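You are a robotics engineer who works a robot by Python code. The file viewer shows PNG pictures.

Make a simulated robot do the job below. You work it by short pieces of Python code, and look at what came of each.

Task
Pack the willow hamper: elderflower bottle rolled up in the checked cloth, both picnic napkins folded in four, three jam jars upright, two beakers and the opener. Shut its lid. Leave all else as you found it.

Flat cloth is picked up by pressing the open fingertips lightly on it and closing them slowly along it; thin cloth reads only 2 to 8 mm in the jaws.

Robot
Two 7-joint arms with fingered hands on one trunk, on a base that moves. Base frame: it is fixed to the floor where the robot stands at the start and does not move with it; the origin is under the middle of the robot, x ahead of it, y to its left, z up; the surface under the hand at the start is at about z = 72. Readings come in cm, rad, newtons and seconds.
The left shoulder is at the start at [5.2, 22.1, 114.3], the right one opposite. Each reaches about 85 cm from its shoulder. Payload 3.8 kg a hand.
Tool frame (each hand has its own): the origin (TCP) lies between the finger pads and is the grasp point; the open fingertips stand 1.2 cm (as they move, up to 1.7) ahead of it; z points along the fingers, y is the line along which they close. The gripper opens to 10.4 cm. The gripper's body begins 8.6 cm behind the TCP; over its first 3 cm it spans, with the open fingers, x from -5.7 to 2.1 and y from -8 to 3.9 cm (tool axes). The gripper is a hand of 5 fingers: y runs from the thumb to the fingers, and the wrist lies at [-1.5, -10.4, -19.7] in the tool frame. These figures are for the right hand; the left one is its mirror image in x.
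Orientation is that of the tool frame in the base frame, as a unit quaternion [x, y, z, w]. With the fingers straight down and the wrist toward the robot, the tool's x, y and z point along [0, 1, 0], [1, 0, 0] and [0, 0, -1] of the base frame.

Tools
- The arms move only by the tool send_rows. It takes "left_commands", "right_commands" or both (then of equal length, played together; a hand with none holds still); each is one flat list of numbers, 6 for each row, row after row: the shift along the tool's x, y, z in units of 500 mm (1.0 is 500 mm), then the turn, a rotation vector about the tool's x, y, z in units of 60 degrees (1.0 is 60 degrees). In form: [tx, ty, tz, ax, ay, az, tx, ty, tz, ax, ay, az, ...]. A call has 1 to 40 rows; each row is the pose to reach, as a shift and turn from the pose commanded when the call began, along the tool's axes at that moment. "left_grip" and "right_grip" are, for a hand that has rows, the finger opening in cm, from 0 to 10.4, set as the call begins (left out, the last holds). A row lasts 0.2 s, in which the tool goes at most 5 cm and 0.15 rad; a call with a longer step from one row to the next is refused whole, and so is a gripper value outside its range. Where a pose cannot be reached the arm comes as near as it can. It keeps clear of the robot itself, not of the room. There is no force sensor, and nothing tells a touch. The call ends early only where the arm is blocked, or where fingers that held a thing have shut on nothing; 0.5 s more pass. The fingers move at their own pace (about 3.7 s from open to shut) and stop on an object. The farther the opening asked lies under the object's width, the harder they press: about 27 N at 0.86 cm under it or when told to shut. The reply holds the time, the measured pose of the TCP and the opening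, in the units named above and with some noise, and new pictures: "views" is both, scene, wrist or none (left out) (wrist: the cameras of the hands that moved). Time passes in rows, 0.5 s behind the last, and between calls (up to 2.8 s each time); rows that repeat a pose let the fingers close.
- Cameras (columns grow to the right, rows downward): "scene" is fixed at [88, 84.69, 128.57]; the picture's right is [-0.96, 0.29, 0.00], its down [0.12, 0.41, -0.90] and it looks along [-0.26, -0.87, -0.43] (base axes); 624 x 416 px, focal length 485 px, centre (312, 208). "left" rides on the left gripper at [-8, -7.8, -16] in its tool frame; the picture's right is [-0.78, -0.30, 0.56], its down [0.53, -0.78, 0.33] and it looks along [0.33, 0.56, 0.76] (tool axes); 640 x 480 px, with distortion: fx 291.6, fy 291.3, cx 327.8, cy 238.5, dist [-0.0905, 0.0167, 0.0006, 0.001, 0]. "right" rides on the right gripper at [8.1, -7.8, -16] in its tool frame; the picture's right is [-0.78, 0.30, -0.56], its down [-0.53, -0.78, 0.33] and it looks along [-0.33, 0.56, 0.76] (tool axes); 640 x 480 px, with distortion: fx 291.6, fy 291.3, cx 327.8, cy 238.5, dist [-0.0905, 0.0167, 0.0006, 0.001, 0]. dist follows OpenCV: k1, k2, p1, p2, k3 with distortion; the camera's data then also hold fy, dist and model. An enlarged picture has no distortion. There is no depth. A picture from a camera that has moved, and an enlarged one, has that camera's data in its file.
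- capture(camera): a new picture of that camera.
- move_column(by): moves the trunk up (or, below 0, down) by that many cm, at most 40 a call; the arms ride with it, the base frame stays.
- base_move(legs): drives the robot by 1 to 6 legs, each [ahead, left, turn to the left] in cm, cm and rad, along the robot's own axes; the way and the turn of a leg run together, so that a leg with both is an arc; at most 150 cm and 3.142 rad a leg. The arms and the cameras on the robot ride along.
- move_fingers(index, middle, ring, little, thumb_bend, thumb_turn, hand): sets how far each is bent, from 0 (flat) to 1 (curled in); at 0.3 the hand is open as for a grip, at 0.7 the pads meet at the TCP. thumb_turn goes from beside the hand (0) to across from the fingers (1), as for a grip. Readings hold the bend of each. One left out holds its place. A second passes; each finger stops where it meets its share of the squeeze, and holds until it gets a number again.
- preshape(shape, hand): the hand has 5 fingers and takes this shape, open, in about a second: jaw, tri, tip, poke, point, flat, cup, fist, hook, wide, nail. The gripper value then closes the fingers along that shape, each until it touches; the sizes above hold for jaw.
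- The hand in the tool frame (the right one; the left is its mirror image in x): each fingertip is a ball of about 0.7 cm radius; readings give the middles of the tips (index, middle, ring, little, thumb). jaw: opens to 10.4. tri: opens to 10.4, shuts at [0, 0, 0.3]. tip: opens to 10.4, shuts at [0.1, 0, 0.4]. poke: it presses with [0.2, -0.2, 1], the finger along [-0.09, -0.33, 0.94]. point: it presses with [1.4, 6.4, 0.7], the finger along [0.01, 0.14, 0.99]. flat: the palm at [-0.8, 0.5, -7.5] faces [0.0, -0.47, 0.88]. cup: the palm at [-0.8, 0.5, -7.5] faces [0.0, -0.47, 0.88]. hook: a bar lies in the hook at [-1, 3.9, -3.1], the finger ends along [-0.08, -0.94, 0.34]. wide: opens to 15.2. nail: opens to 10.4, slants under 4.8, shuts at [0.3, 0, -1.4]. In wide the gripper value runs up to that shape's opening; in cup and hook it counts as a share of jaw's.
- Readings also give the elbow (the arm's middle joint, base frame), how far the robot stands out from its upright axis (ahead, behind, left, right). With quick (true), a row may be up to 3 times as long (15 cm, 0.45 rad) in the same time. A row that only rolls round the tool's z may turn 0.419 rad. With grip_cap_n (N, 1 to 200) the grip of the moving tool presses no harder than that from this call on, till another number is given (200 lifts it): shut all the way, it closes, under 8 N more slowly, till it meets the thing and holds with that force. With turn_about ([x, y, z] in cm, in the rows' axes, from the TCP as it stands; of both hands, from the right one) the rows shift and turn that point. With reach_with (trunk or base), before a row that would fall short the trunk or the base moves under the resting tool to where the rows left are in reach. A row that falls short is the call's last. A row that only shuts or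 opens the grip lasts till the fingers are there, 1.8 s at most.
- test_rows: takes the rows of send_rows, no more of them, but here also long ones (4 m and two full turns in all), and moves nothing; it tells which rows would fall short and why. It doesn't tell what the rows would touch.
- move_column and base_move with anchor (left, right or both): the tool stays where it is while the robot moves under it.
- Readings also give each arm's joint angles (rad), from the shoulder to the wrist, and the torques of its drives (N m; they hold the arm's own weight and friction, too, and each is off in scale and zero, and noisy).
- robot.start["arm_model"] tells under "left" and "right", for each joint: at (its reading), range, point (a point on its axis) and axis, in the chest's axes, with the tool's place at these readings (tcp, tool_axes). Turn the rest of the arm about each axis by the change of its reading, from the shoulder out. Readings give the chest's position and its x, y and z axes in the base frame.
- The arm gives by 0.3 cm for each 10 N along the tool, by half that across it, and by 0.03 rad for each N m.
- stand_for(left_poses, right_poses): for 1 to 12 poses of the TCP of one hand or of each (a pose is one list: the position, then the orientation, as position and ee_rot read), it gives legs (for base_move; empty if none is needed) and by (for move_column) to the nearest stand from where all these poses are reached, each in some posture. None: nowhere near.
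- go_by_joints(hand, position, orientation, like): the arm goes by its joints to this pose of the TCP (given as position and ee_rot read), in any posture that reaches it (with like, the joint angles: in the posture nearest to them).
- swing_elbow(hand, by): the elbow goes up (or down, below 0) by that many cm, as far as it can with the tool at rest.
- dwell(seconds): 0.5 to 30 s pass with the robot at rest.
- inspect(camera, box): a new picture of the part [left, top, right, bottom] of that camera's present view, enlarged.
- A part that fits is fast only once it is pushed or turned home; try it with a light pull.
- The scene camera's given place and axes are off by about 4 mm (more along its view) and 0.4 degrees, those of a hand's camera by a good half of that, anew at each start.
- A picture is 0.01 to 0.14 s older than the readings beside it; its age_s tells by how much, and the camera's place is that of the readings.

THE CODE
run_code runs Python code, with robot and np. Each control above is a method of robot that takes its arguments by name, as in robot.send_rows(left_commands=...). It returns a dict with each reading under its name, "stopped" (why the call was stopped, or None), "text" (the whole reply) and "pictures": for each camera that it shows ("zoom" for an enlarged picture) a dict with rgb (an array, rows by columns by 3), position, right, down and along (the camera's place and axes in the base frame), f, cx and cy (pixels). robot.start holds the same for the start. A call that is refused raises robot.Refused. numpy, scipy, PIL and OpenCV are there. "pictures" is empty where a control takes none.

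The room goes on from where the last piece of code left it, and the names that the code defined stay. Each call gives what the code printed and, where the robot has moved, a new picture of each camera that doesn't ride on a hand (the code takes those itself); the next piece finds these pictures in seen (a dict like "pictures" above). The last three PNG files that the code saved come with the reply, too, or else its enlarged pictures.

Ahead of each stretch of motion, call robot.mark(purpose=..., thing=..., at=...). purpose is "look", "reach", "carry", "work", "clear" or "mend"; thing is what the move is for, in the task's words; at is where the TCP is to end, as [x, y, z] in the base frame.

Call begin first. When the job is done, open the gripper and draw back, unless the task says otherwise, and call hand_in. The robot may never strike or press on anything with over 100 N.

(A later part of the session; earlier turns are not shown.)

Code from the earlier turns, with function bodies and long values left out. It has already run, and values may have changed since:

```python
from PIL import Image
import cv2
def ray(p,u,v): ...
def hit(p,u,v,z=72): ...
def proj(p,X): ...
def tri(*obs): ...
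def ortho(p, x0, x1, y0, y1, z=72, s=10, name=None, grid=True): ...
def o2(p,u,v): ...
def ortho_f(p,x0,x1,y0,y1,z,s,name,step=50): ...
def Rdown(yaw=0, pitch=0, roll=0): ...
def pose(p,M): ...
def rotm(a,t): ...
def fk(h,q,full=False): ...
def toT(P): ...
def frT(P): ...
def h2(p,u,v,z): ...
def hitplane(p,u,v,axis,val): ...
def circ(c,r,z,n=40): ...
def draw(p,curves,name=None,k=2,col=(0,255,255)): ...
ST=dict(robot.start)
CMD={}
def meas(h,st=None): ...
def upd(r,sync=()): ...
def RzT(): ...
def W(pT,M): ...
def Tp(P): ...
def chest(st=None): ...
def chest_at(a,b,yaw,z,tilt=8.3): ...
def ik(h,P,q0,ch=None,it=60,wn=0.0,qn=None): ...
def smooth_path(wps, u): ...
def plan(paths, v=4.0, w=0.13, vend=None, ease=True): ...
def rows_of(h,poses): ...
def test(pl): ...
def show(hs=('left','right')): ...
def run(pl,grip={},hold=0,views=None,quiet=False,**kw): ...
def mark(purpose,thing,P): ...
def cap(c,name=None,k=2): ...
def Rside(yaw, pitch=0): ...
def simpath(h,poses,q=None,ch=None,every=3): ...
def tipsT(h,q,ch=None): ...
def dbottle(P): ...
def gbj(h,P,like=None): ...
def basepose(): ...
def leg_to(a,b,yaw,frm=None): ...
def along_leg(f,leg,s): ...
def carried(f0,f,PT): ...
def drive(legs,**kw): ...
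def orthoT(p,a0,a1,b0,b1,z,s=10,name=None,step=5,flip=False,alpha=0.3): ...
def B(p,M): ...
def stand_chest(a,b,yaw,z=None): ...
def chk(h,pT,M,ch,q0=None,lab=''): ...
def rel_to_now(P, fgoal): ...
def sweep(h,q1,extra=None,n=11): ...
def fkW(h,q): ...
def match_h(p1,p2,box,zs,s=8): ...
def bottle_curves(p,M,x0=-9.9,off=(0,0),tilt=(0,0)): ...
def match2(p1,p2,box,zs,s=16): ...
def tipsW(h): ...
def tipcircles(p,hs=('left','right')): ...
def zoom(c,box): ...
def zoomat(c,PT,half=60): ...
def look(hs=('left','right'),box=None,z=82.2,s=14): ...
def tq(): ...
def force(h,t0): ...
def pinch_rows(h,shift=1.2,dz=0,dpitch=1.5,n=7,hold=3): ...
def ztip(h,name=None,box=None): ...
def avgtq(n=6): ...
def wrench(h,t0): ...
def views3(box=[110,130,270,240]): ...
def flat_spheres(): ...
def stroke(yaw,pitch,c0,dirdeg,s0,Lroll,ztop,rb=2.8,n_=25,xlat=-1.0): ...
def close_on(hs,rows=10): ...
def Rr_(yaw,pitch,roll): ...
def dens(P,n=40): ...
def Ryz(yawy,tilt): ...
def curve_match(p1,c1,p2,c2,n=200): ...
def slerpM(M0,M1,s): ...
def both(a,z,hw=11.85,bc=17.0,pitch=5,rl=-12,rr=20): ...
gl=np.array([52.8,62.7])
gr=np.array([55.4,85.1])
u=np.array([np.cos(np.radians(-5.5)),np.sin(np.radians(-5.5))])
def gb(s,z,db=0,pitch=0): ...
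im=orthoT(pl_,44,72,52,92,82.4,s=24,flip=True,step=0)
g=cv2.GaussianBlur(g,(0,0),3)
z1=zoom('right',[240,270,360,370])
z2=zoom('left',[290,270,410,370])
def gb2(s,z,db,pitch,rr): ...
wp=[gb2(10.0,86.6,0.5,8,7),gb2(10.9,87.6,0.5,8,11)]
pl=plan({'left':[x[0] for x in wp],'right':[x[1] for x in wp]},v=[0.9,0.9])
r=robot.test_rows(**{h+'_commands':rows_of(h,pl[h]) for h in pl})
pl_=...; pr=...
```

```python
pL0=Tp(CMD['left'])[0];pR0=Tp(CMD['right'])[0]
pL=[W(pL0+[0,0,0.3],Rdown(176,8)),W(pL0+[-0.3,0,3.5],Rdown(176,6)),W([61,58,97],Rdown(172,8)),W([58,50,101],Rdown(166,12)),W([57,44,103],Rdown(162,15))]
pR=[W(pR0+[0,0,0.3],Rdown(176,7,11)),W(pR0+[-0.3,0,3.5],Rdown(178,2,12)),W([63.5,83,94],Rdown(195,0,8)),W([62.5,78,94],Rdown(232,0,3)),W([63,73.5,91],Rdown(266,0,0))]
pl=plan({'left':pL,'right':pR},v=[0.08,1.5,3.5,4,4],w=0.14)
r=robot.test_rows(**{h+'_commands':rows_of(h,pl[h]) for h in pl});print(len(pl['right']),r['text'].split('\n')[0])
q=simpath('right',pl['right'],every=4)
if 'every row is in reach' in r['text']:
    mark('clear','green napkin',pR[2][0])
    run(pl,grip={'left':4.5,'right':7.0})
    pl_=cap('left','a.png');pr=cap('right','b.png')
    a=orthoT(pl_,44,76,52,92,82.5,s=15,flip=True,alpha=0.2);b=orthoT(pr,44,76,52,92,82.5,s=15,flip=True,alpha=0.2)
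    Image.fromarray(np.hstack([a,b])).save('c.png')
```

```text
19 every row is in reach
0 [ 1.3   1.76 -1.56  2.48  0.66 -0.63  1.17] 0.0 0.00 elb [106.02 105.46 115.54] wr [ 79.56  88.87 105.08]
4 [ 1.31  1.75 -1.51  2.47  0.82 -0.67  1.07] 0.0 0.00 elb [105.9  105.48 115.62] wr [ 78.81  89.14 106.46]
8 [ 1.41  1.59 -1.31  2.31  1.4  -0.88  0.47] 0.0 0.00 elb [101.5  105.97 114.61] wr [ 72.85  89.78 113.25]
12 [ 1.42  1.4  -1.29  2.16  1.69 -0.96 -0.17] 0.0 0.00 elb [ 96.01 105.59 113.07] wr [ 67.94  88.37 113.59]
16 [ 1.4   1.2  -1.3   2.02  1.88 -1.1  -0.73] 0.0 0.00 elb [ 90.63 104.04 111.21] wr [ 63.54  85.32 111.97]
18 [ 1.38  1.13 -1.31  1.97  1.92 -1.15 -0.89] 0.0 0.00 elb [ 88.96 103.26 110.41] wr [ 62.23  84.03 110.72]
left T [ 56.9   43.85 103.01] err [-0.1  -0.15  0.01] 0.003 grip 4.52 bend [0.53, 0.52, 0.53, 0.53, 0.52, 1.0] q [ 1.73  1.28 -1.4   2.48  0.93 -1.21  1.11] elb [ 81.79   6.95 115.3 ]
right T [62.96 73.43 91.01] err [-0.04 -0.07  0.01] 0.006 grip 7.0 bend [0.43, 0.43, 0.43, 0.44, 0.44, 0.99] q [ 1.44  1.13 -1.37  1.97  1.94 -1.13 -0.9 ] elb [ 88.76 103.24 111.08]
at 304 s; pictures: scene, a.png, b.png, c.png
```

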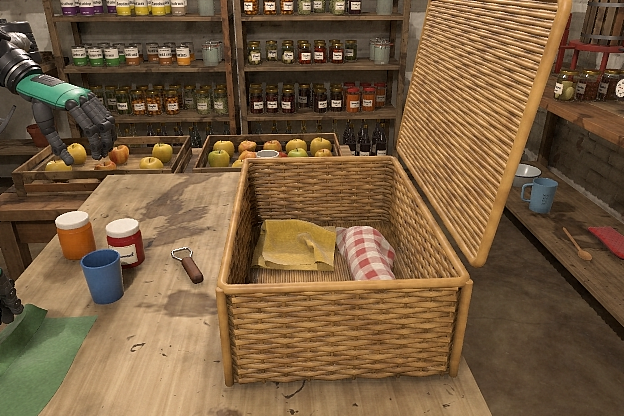

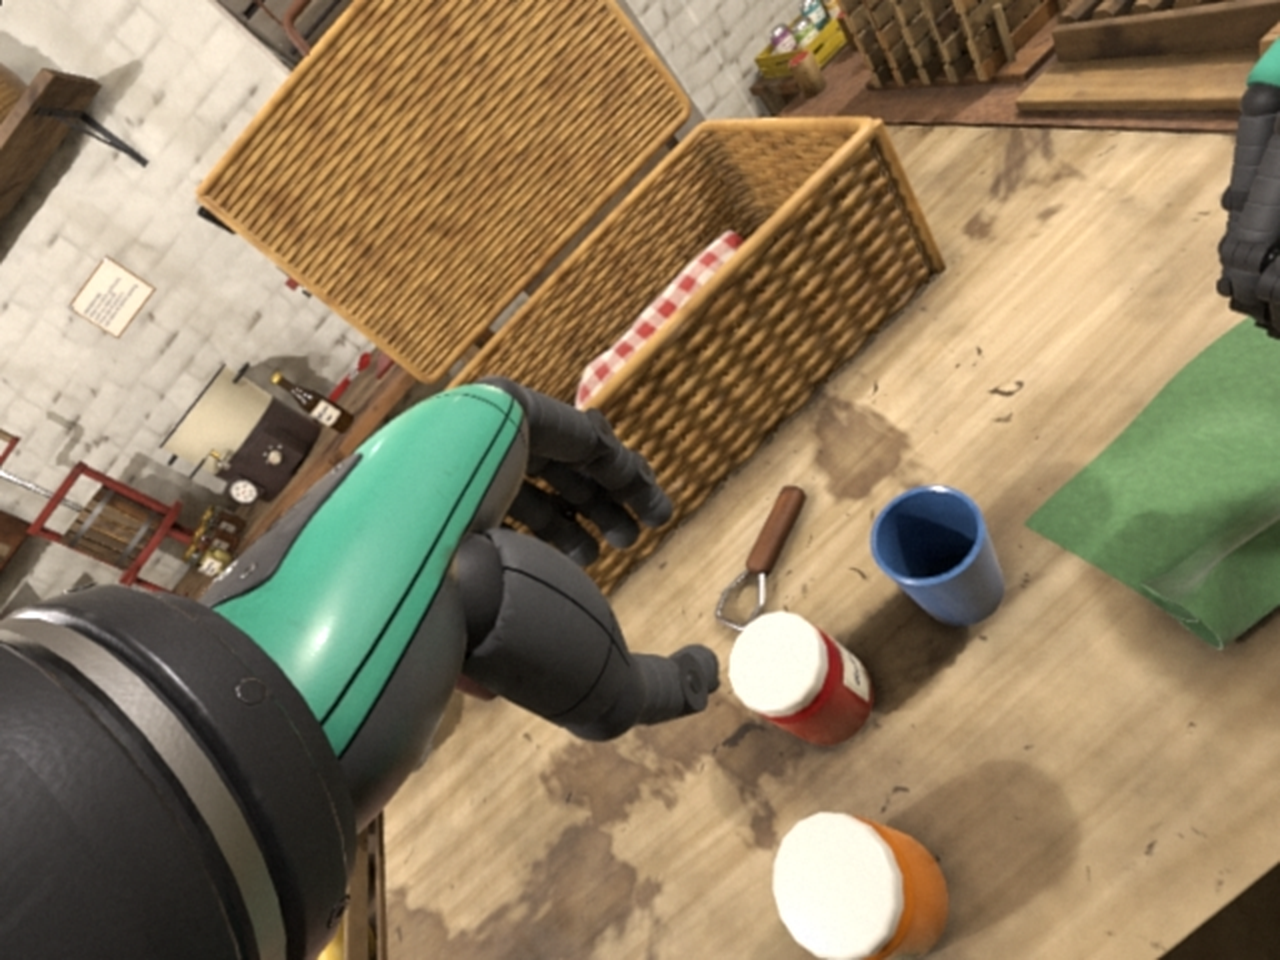

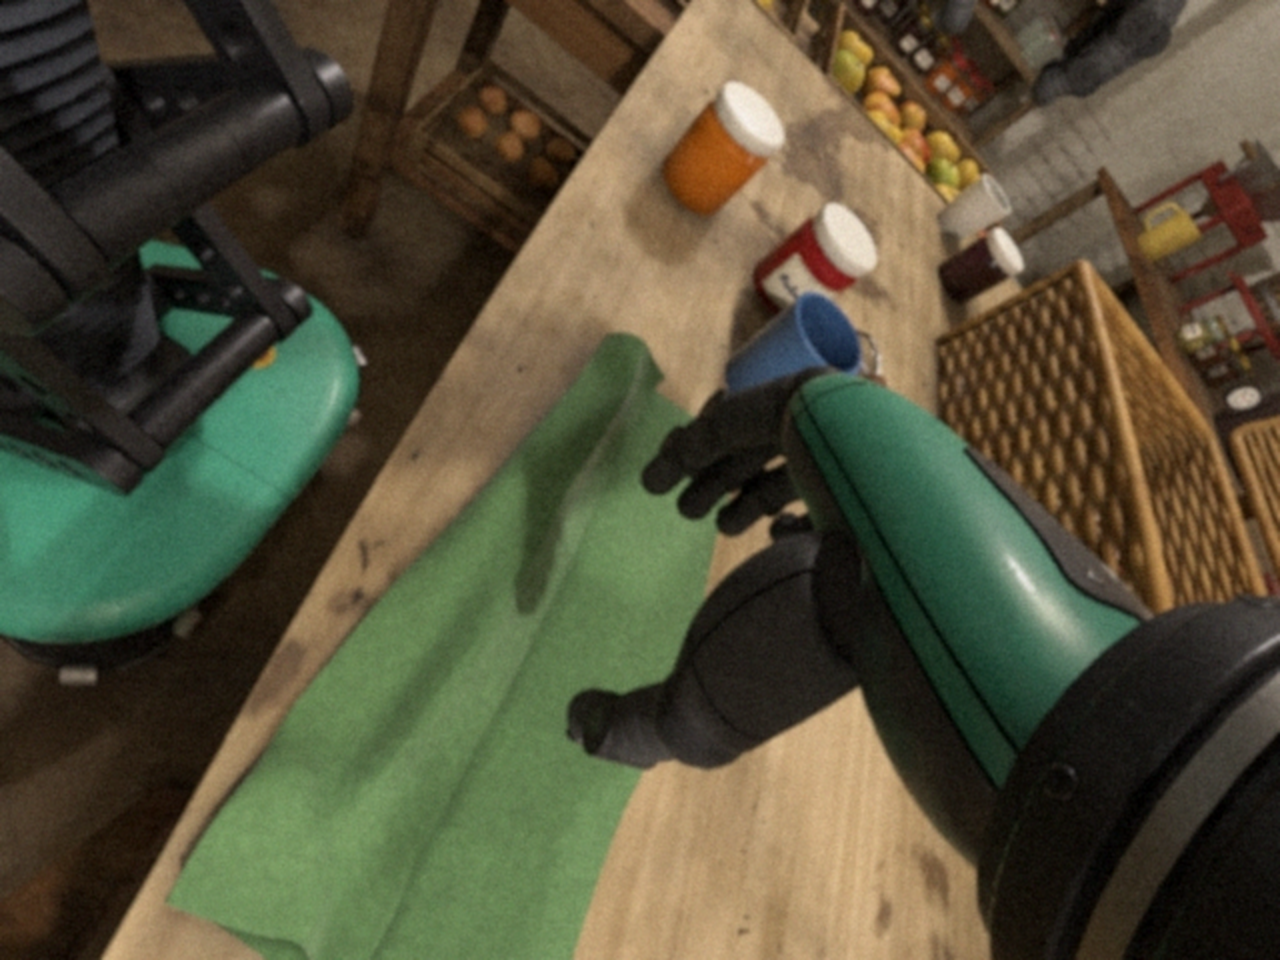

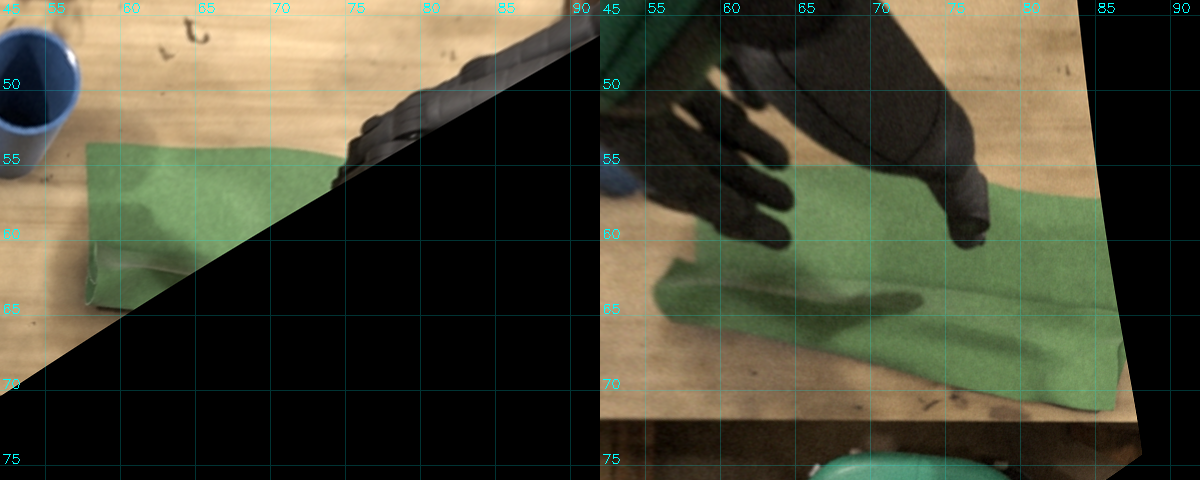

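```python
z1=zoom('left',[505,235,640,340]);draw(z1,[],'a.png',k=2)
zs=zoom('scene',[0,285,110,360]);draw(zs,[],'b.png',k=2)
z2=zoom('right',[60,150,380,480]);draw(z2,[],'c.png',k=2)
```

```text
at 304 s; pictures: a.png, b.png, c.png
```

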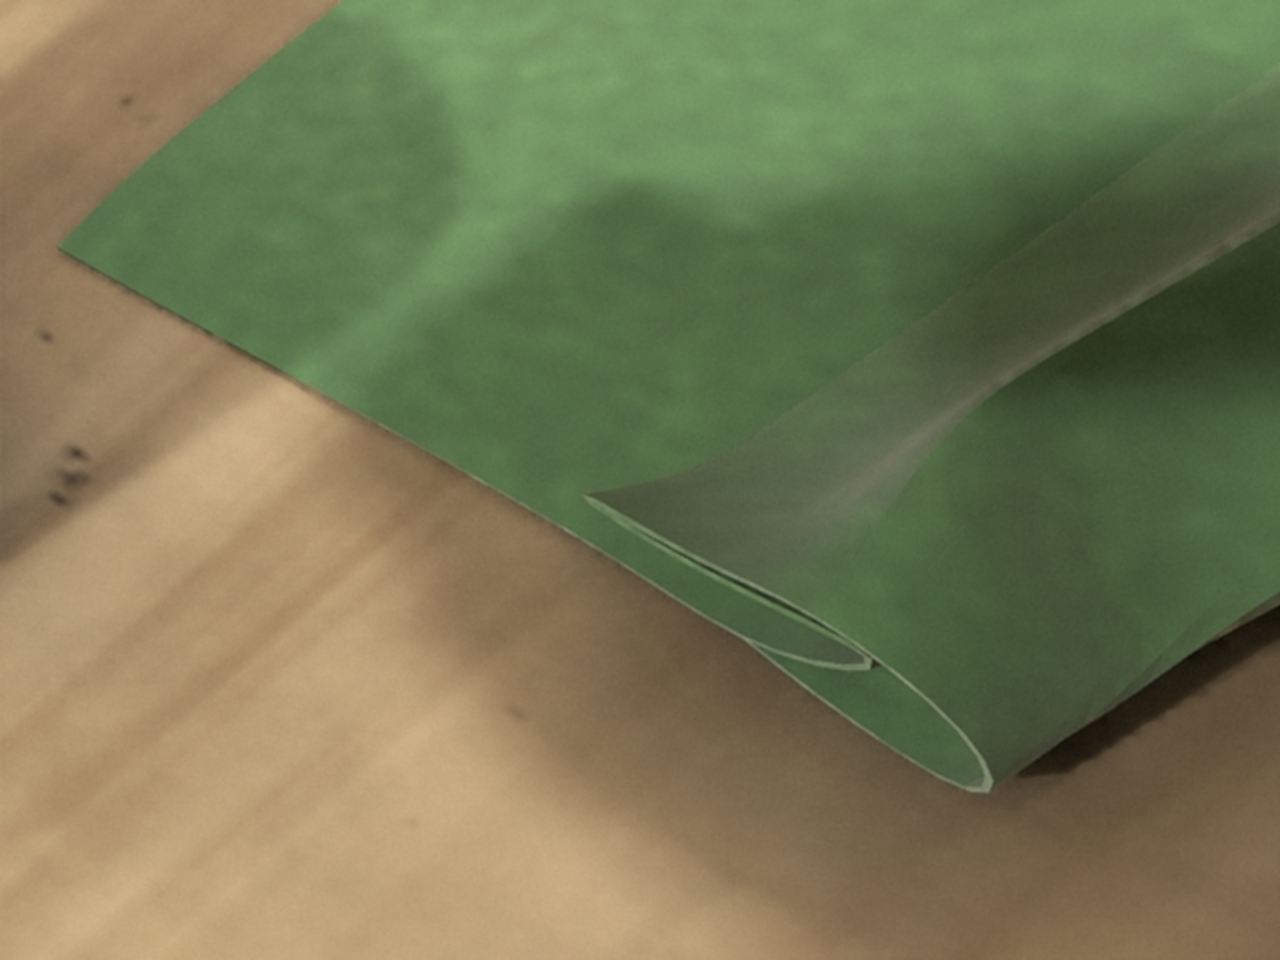

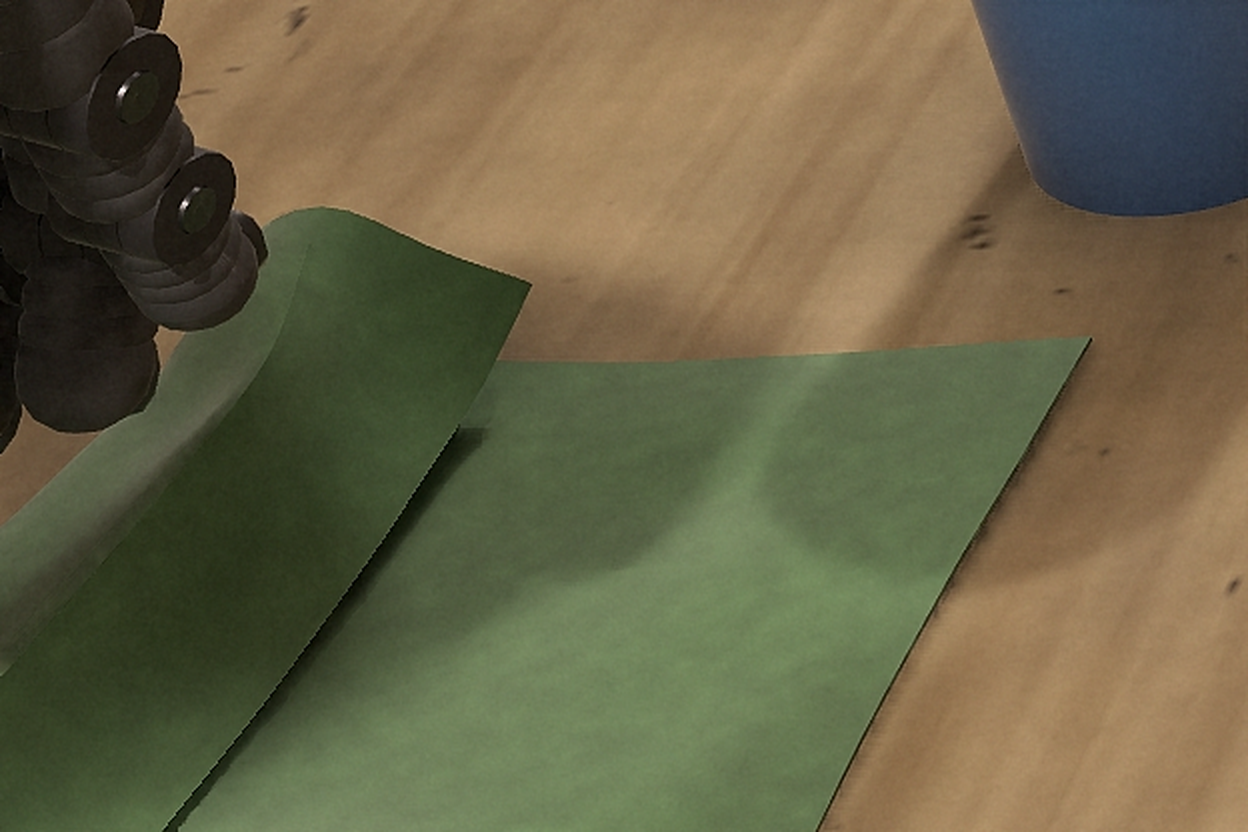

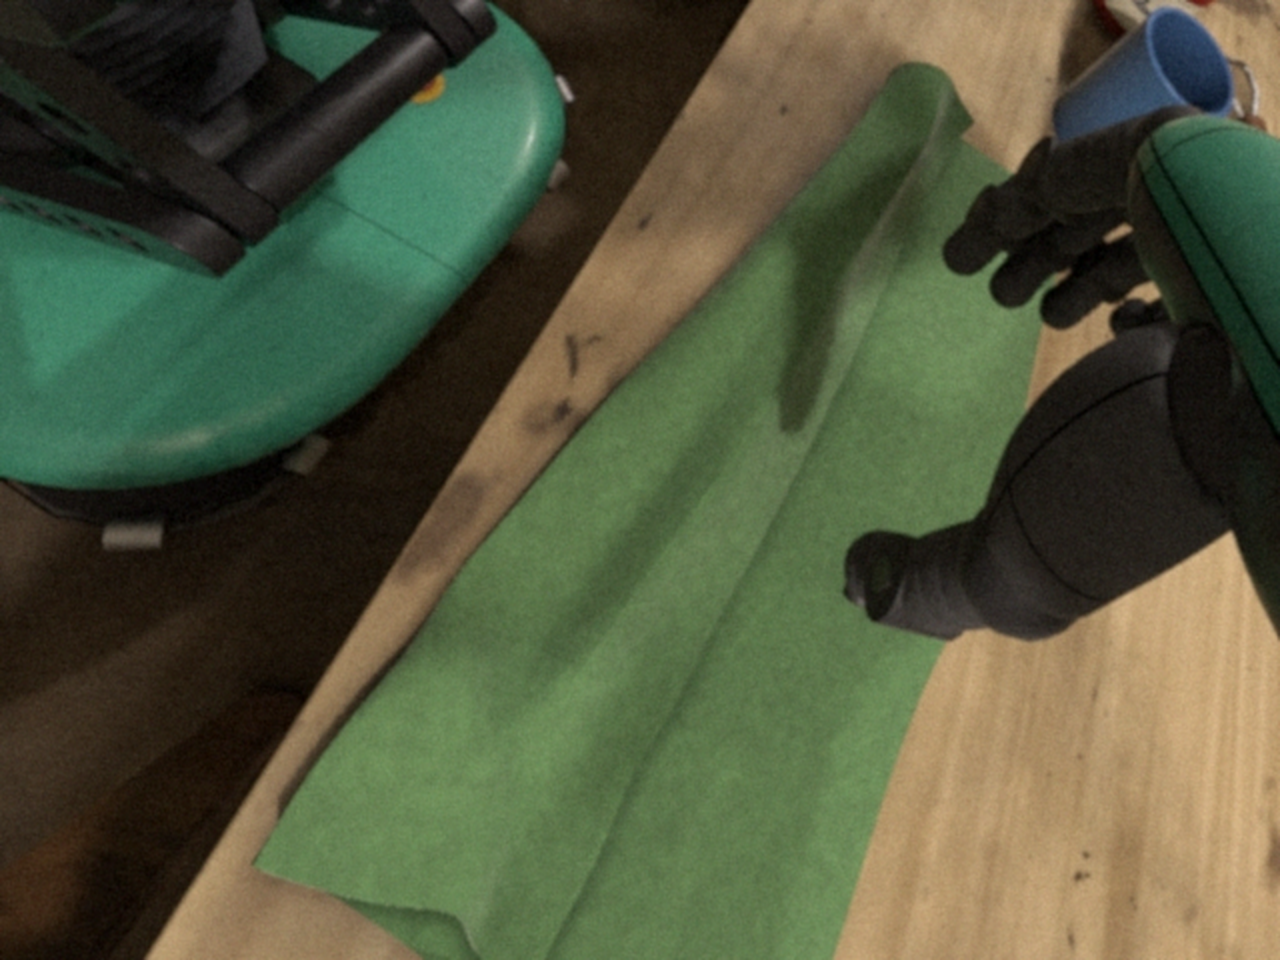

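```python
def avg(c,n=6,box=None):
    ps_=[(zoom(c,box) if box else robot.capture(camera=c)['pictures'][c]) for i in range(n)]
    p=dict(ps_[0]);p['rgb']=np.mean([x['rgb'] for x in ps_],0).astype(np.float32);return p
pa=avg('right',8)
pb=dict(pa);pb['rgb']=pa['rgb'].astype(np.uint8)
im=orthoT(pb,50,74,54,90,82.4,s=30,flip=True,step=0).astype(float)
g=cv2.GaussianBlur(im[...,1],(0,0),4);print(np.percentile(g[200:500,500:900],[5,50,95]))
Image.fromarray(np.clip((g-105)*6,0,255).astype(np.uint8)).save('a.png')
pa=avg('scene',4,[0,290,130,416]);g=cv2.GaussianBlur(pa['rgb'][...,1],(0,0),2);print(np.percentile(g[200:400,50:250],[5,50,95]))
Image.fromarray(np.clip((g-85)*5,0,255).astype(np.uint8)).resize((1248,832)).save('b.png')
z2=zoom('right',[70,400,230,480]);draw(z2,[],'c.png',k=2)
```

```text
[ 40.75 123.57 143.27]
[109.04 120.1  139.91]
at 304 s; pictures: a.png, b.png, c.png
```

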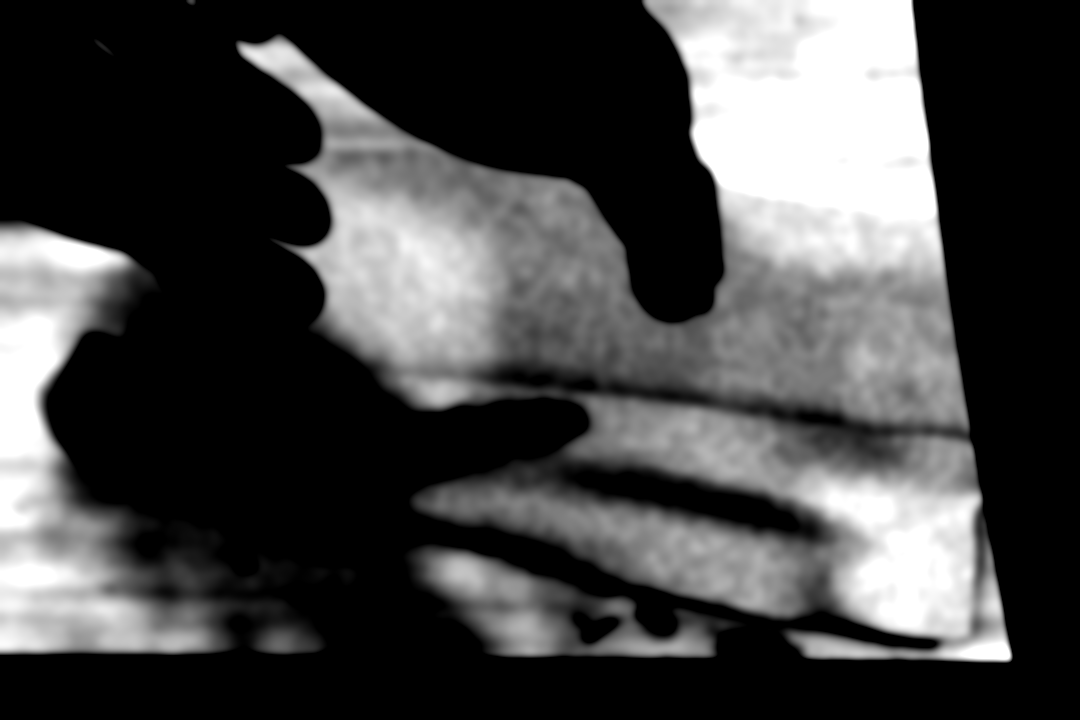

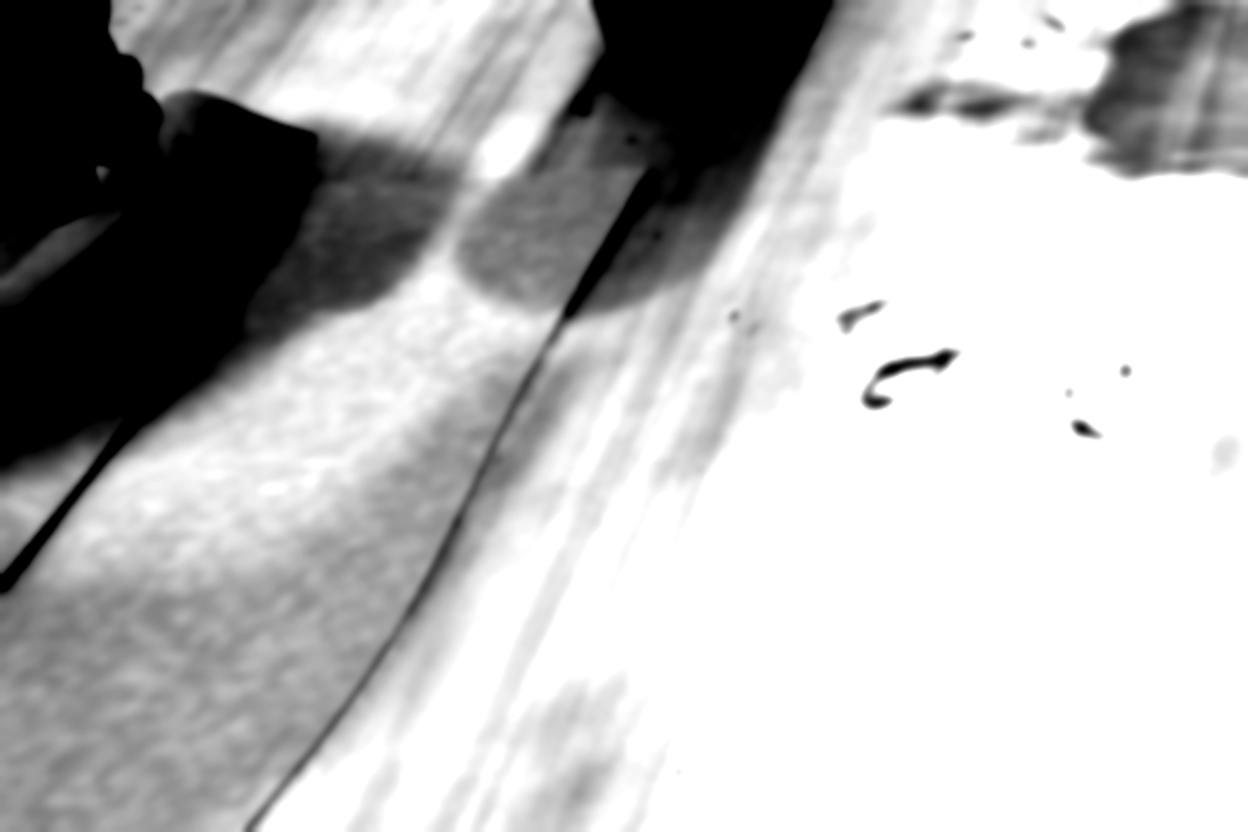

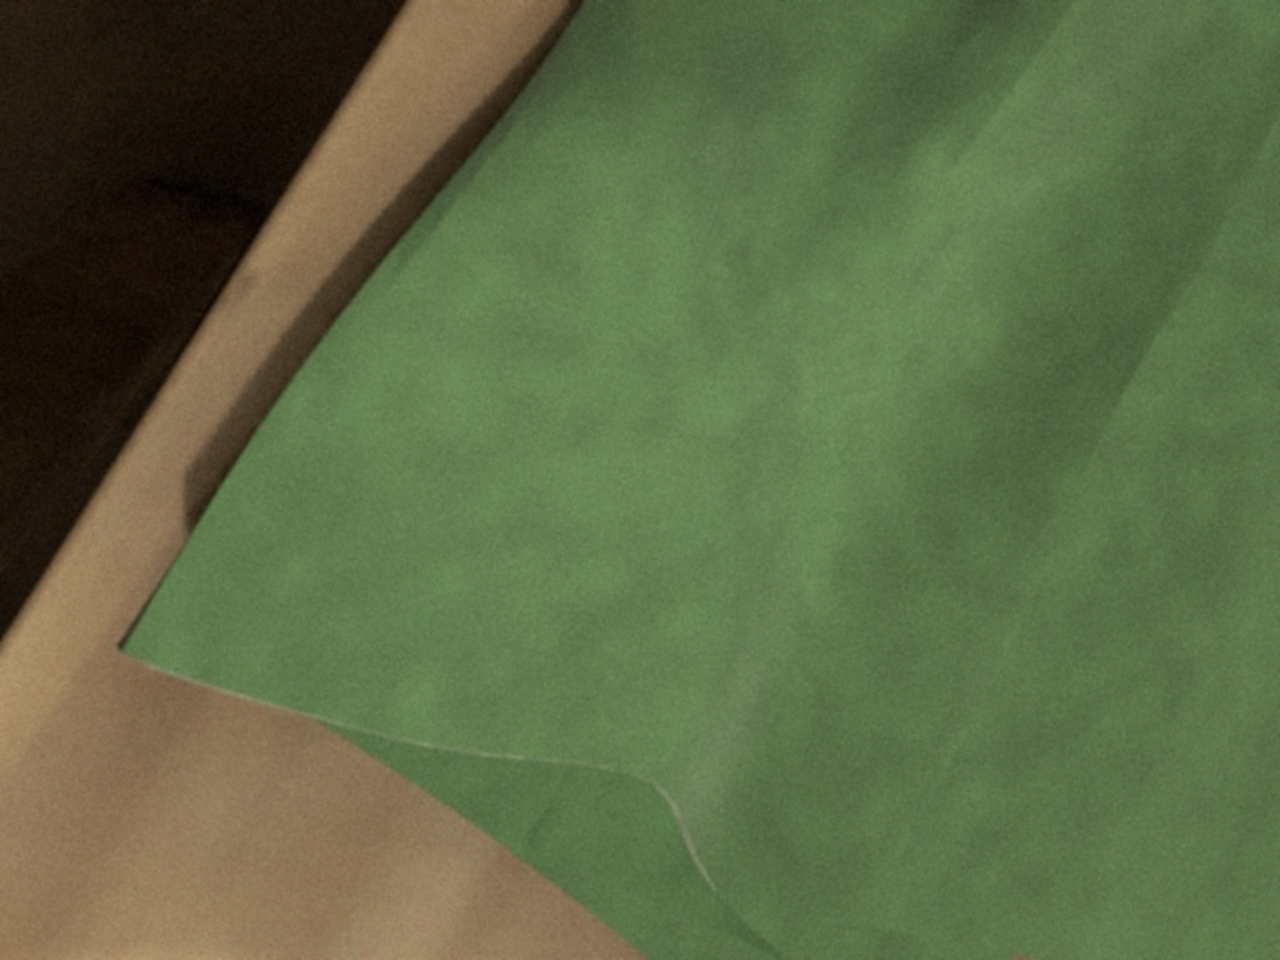

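```python
Mp=Rdown(263,0,0);gp=[62.8,72.6]
mark('reach','green napkin',frT([*gp,82.95]))
pl=plan({'right':[W([*gp,85.4],Mp)]},v=2.2)
run(pl);t0=tq()
run({'right':[W([*gp,z],Mp) for z in(84.5,83.8,83.3,83.05,83.05)]})
print(force('right',t0),ST['right_fingertips'],toT(tipsW('right')))
look(['right'])
z1=zoom('left',[480,200,640,350]);draw(z1,[],'b.png',k=2)
```

```text
right T [62.7  72.52 85.39] err [-0.1  -0.08 -0.01] 0.006 grip 7.0 bend [0.43, 0.43, 0.43, 0.44, 0.44, 0.99] q [ 1.34  1.1  -1.42  1.95  1.84 -1.01 -0.88] elb [ 88.45 102.87 109.2 ]
right T [62.71 72.46 83.45] err [-0.09 -0.14  0.4 ] 0.009 grip 6.96 bend [0.43, 0.44, 0.43, 0.44, 0.44, 0.99] q [ 1.3   1.09 -1.42  1.92  1.82 -0.97 -0.92] elb [ 88.39 102.64 108.5 ]
[-0.   -0.25  8.12] [[0.6, 4.21, 0.42], [-1.12, 4.2, 0.42], [-2.75, 4.31, 0.04], [-4.23, 4.27, -1.14], [-0.03, -4.38, 0.29]] [[62.81 68.21 83.06]
 [61.11 68.42 83.07]
 [59.48 68.5  83.45]
 [58.01 68.73 84.63]
 [63.2  76.81 83.12]]
at 306 s; pictures: scene, a.png, b.png
```

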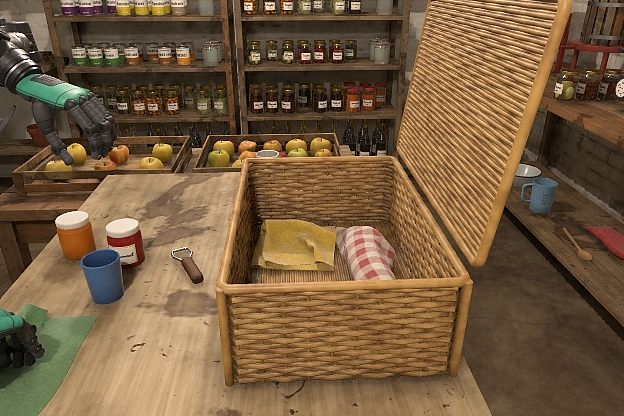

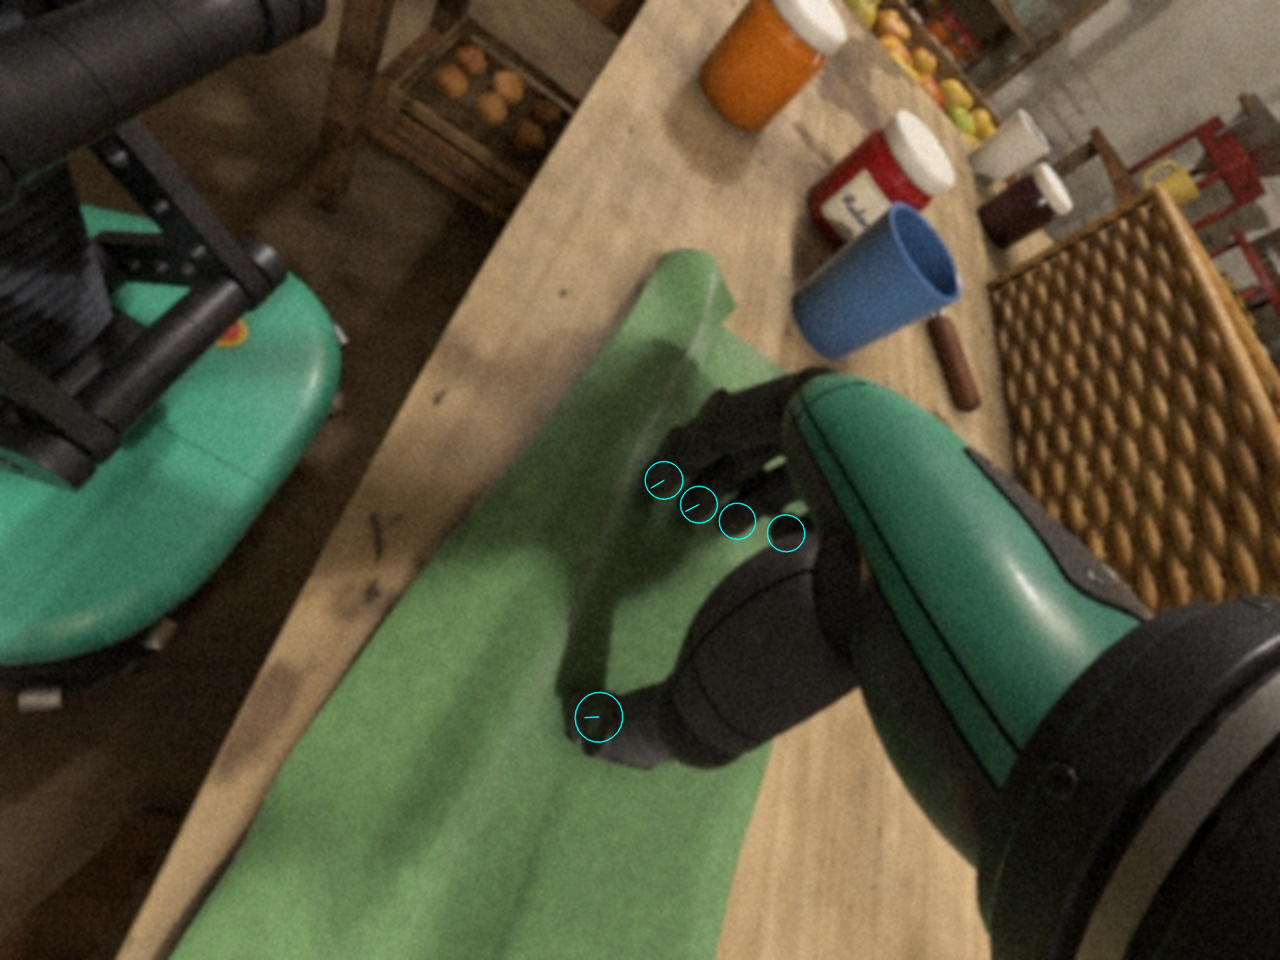

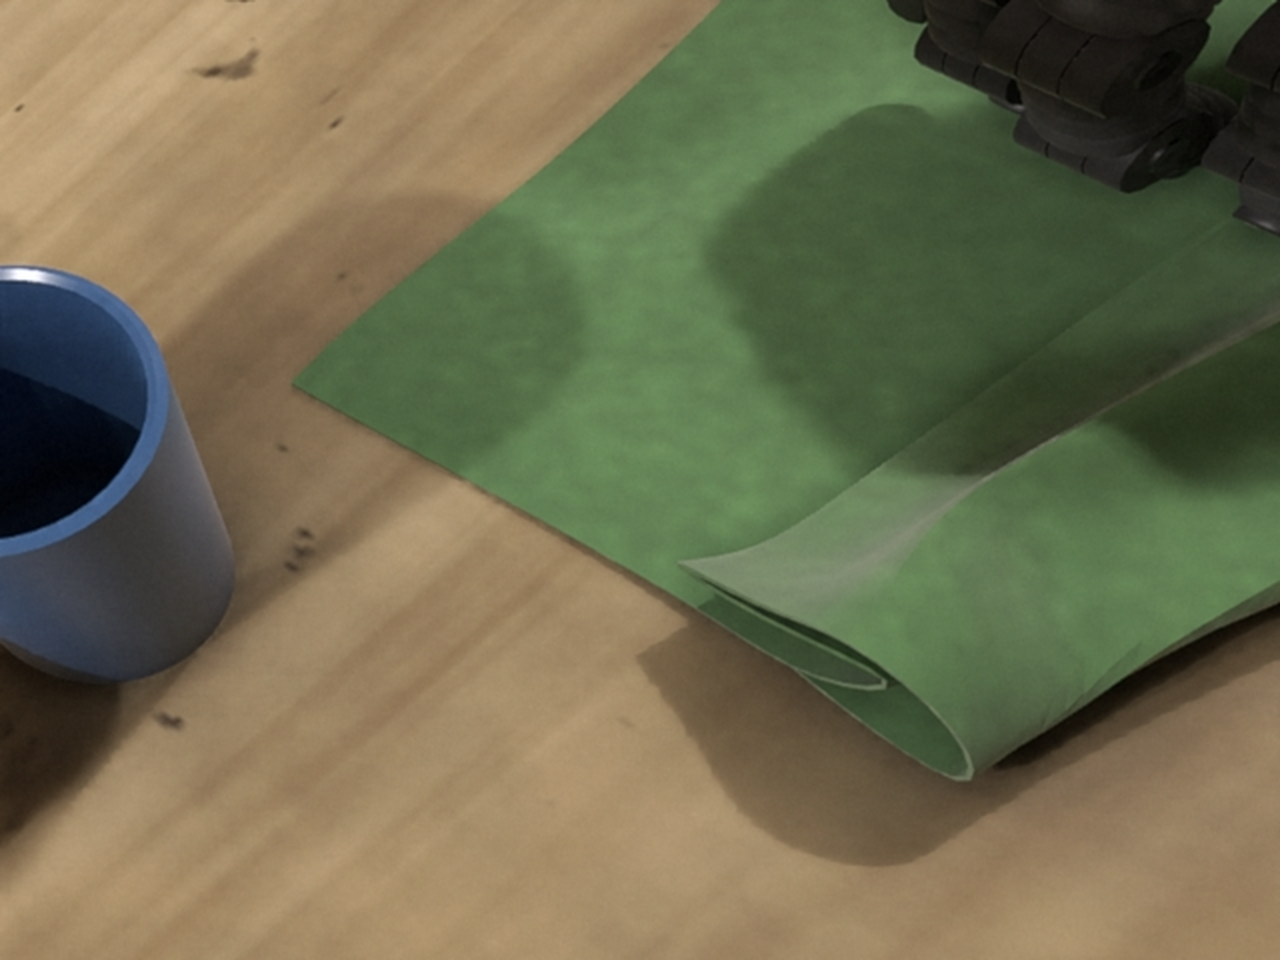

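```python
close_on(['right'],rows=11)
pl_=cap('left');pr=cap('right','b.png')
z1=zoom('left',[480,180,640,350]);draw(z1,[],'a.png',k=2)
zs=zoom('scene',[0,270,180,416]);draw(zs,[],'c.png',k=2)
```

```text
right gap 1.37 1.05 [[0.68, 0.2, 0.37], [-1.07, -0.12, 0.37], [-2.67, -0.11, -0.02], [-4.2, 3.98, -1.2], [0.16, -1.17, 0.15]]
right T [62.61 72.36 83.63] err [-0.19 -0.24  0.58] 0.003 grip 0.0 bend [0.7, 0.72, 0.72, 0.45, 0.65, 1.0] q [ 1.3   1.09 -1.43  1.93  1.81 -0.97 -0.9 ] elb [ 88.31 102.63 108.51]
at 312 s; pictures: scene, b.png, a.png, c.png
```

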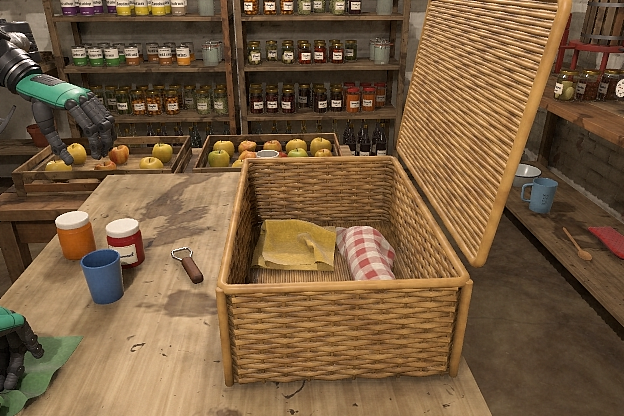

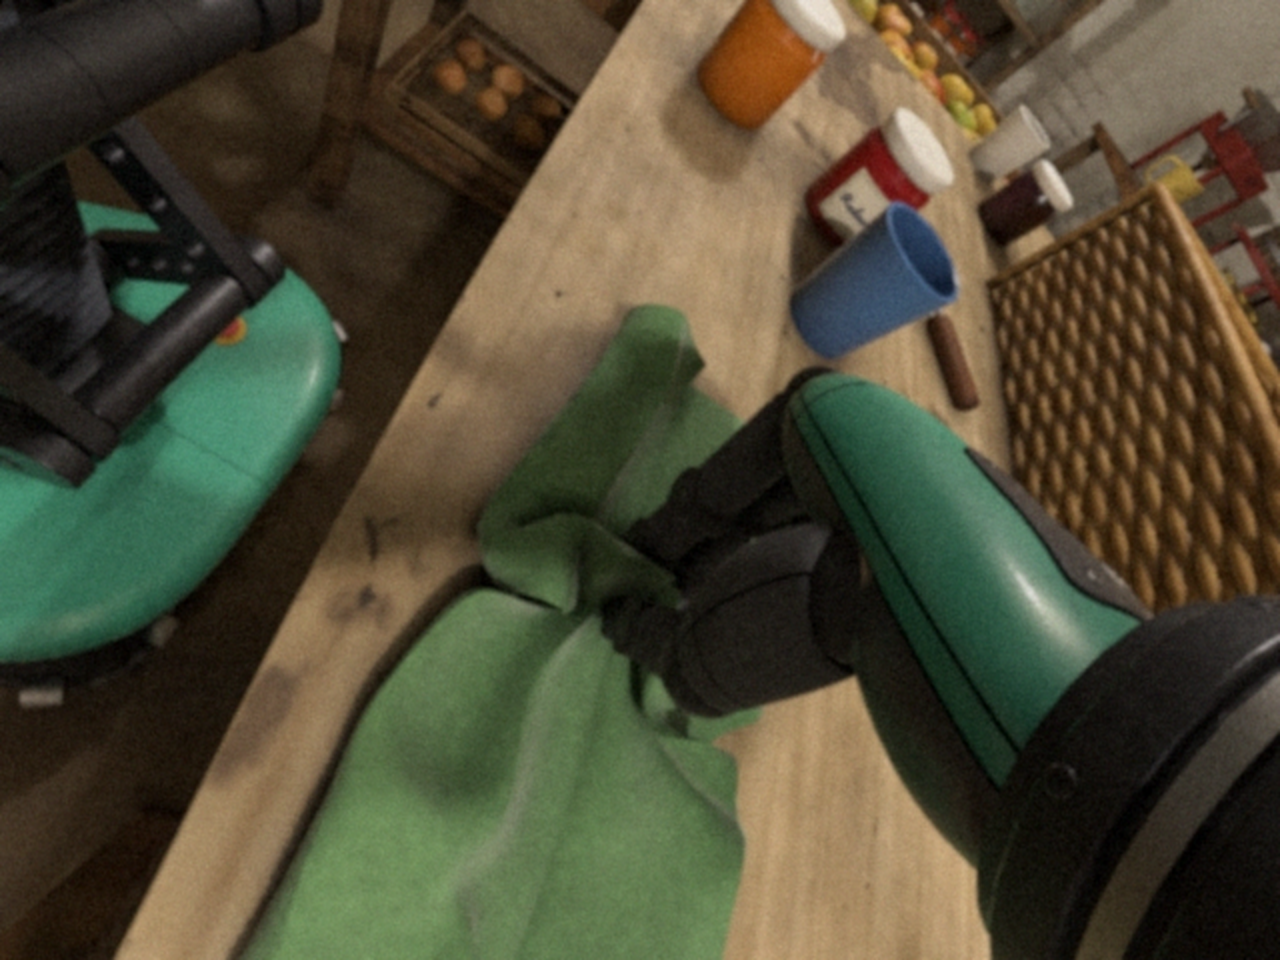

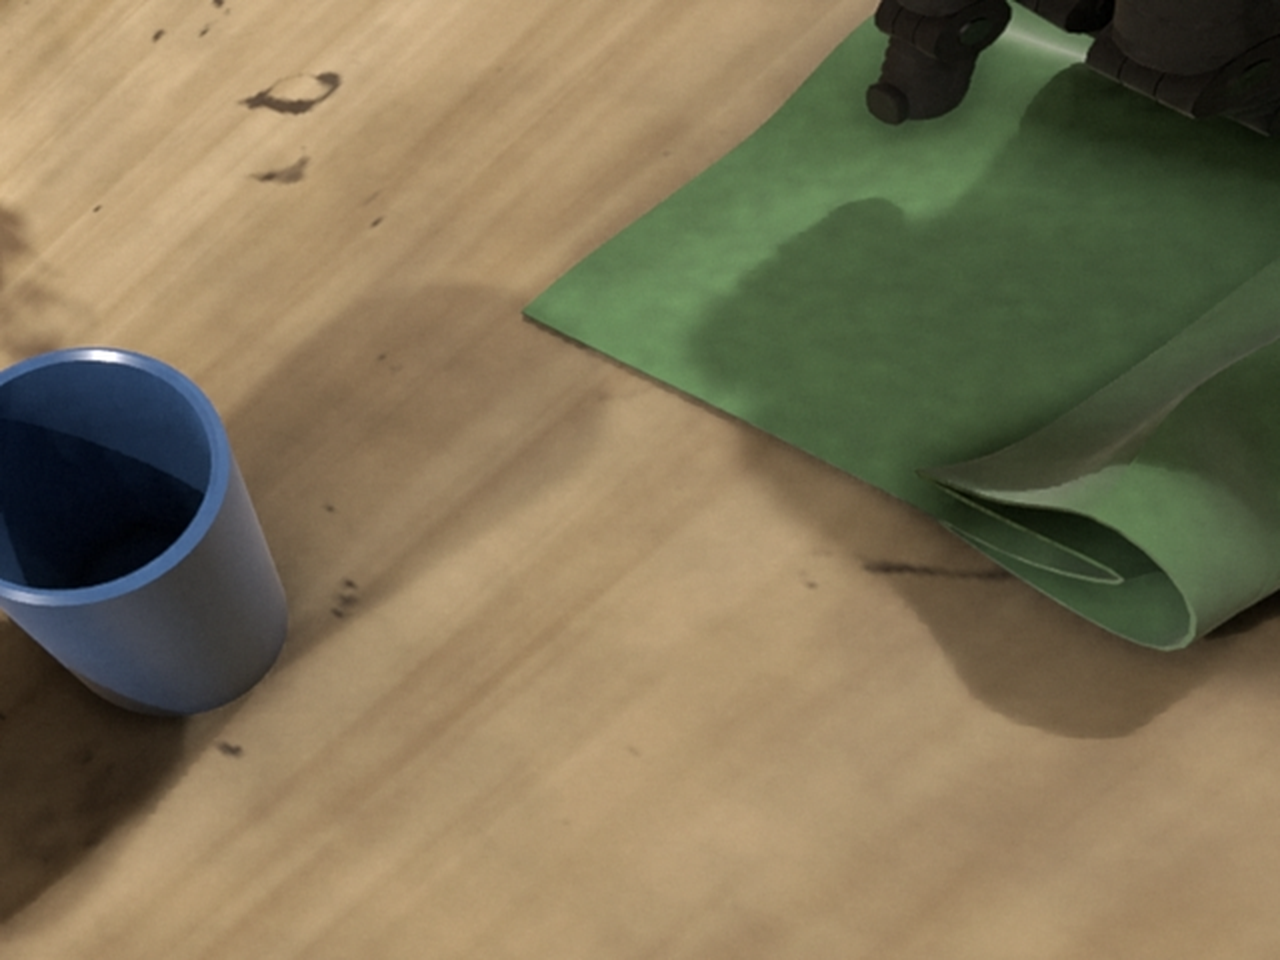

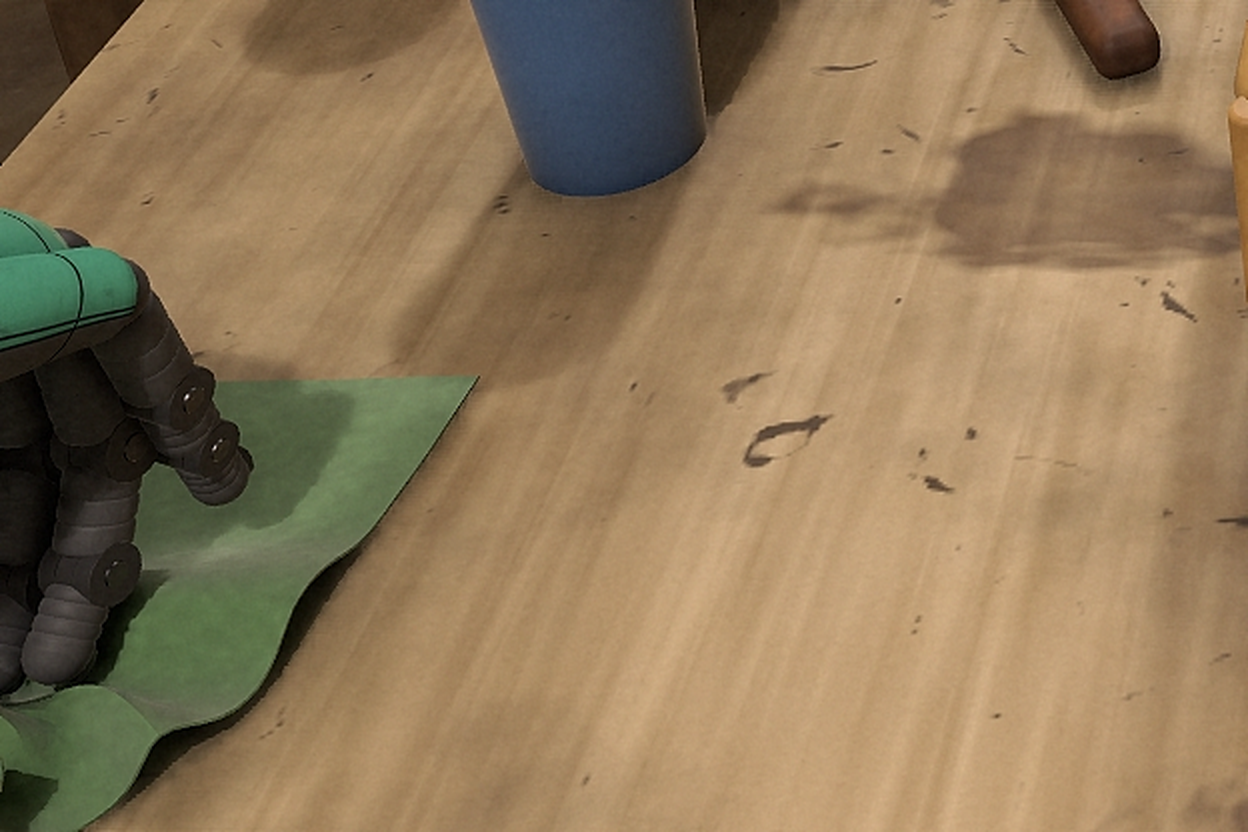

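```python
mark('work','green napkin',frT([60,70,103]))
pl=plan({'right':[W([*gp,88],Mp),W([62,72,96],Mp),W([60,70,103],Rdown(258))]},v=[1.5,2.5,2.5])
run(pl)
t=np.array(ST['right_fingertips']);print((t[0,1]-t[4,1]).round(2))
pl_=cap('left','a.png');pr=cap('right','b.png')
zs=zoom('scene',[0,200,240,416]);draw(zs,[],'c.png',k=2)
```

```text
right T [ 59.85  69.88 103.  ] err [-0.15 -0.12  0.  ] 0.006 grip 0.0 bend [0.7, 0.72, 0.72, 0.45, 0.65, 1.0] q [ 1.66  0.98 -1.27  1.9   1.96 -1.28 -0.56] elb [ 84.49 101.25 114.4 ]
1.4
at 316 s; pictures: scene, a.png, b.png, c.png
```

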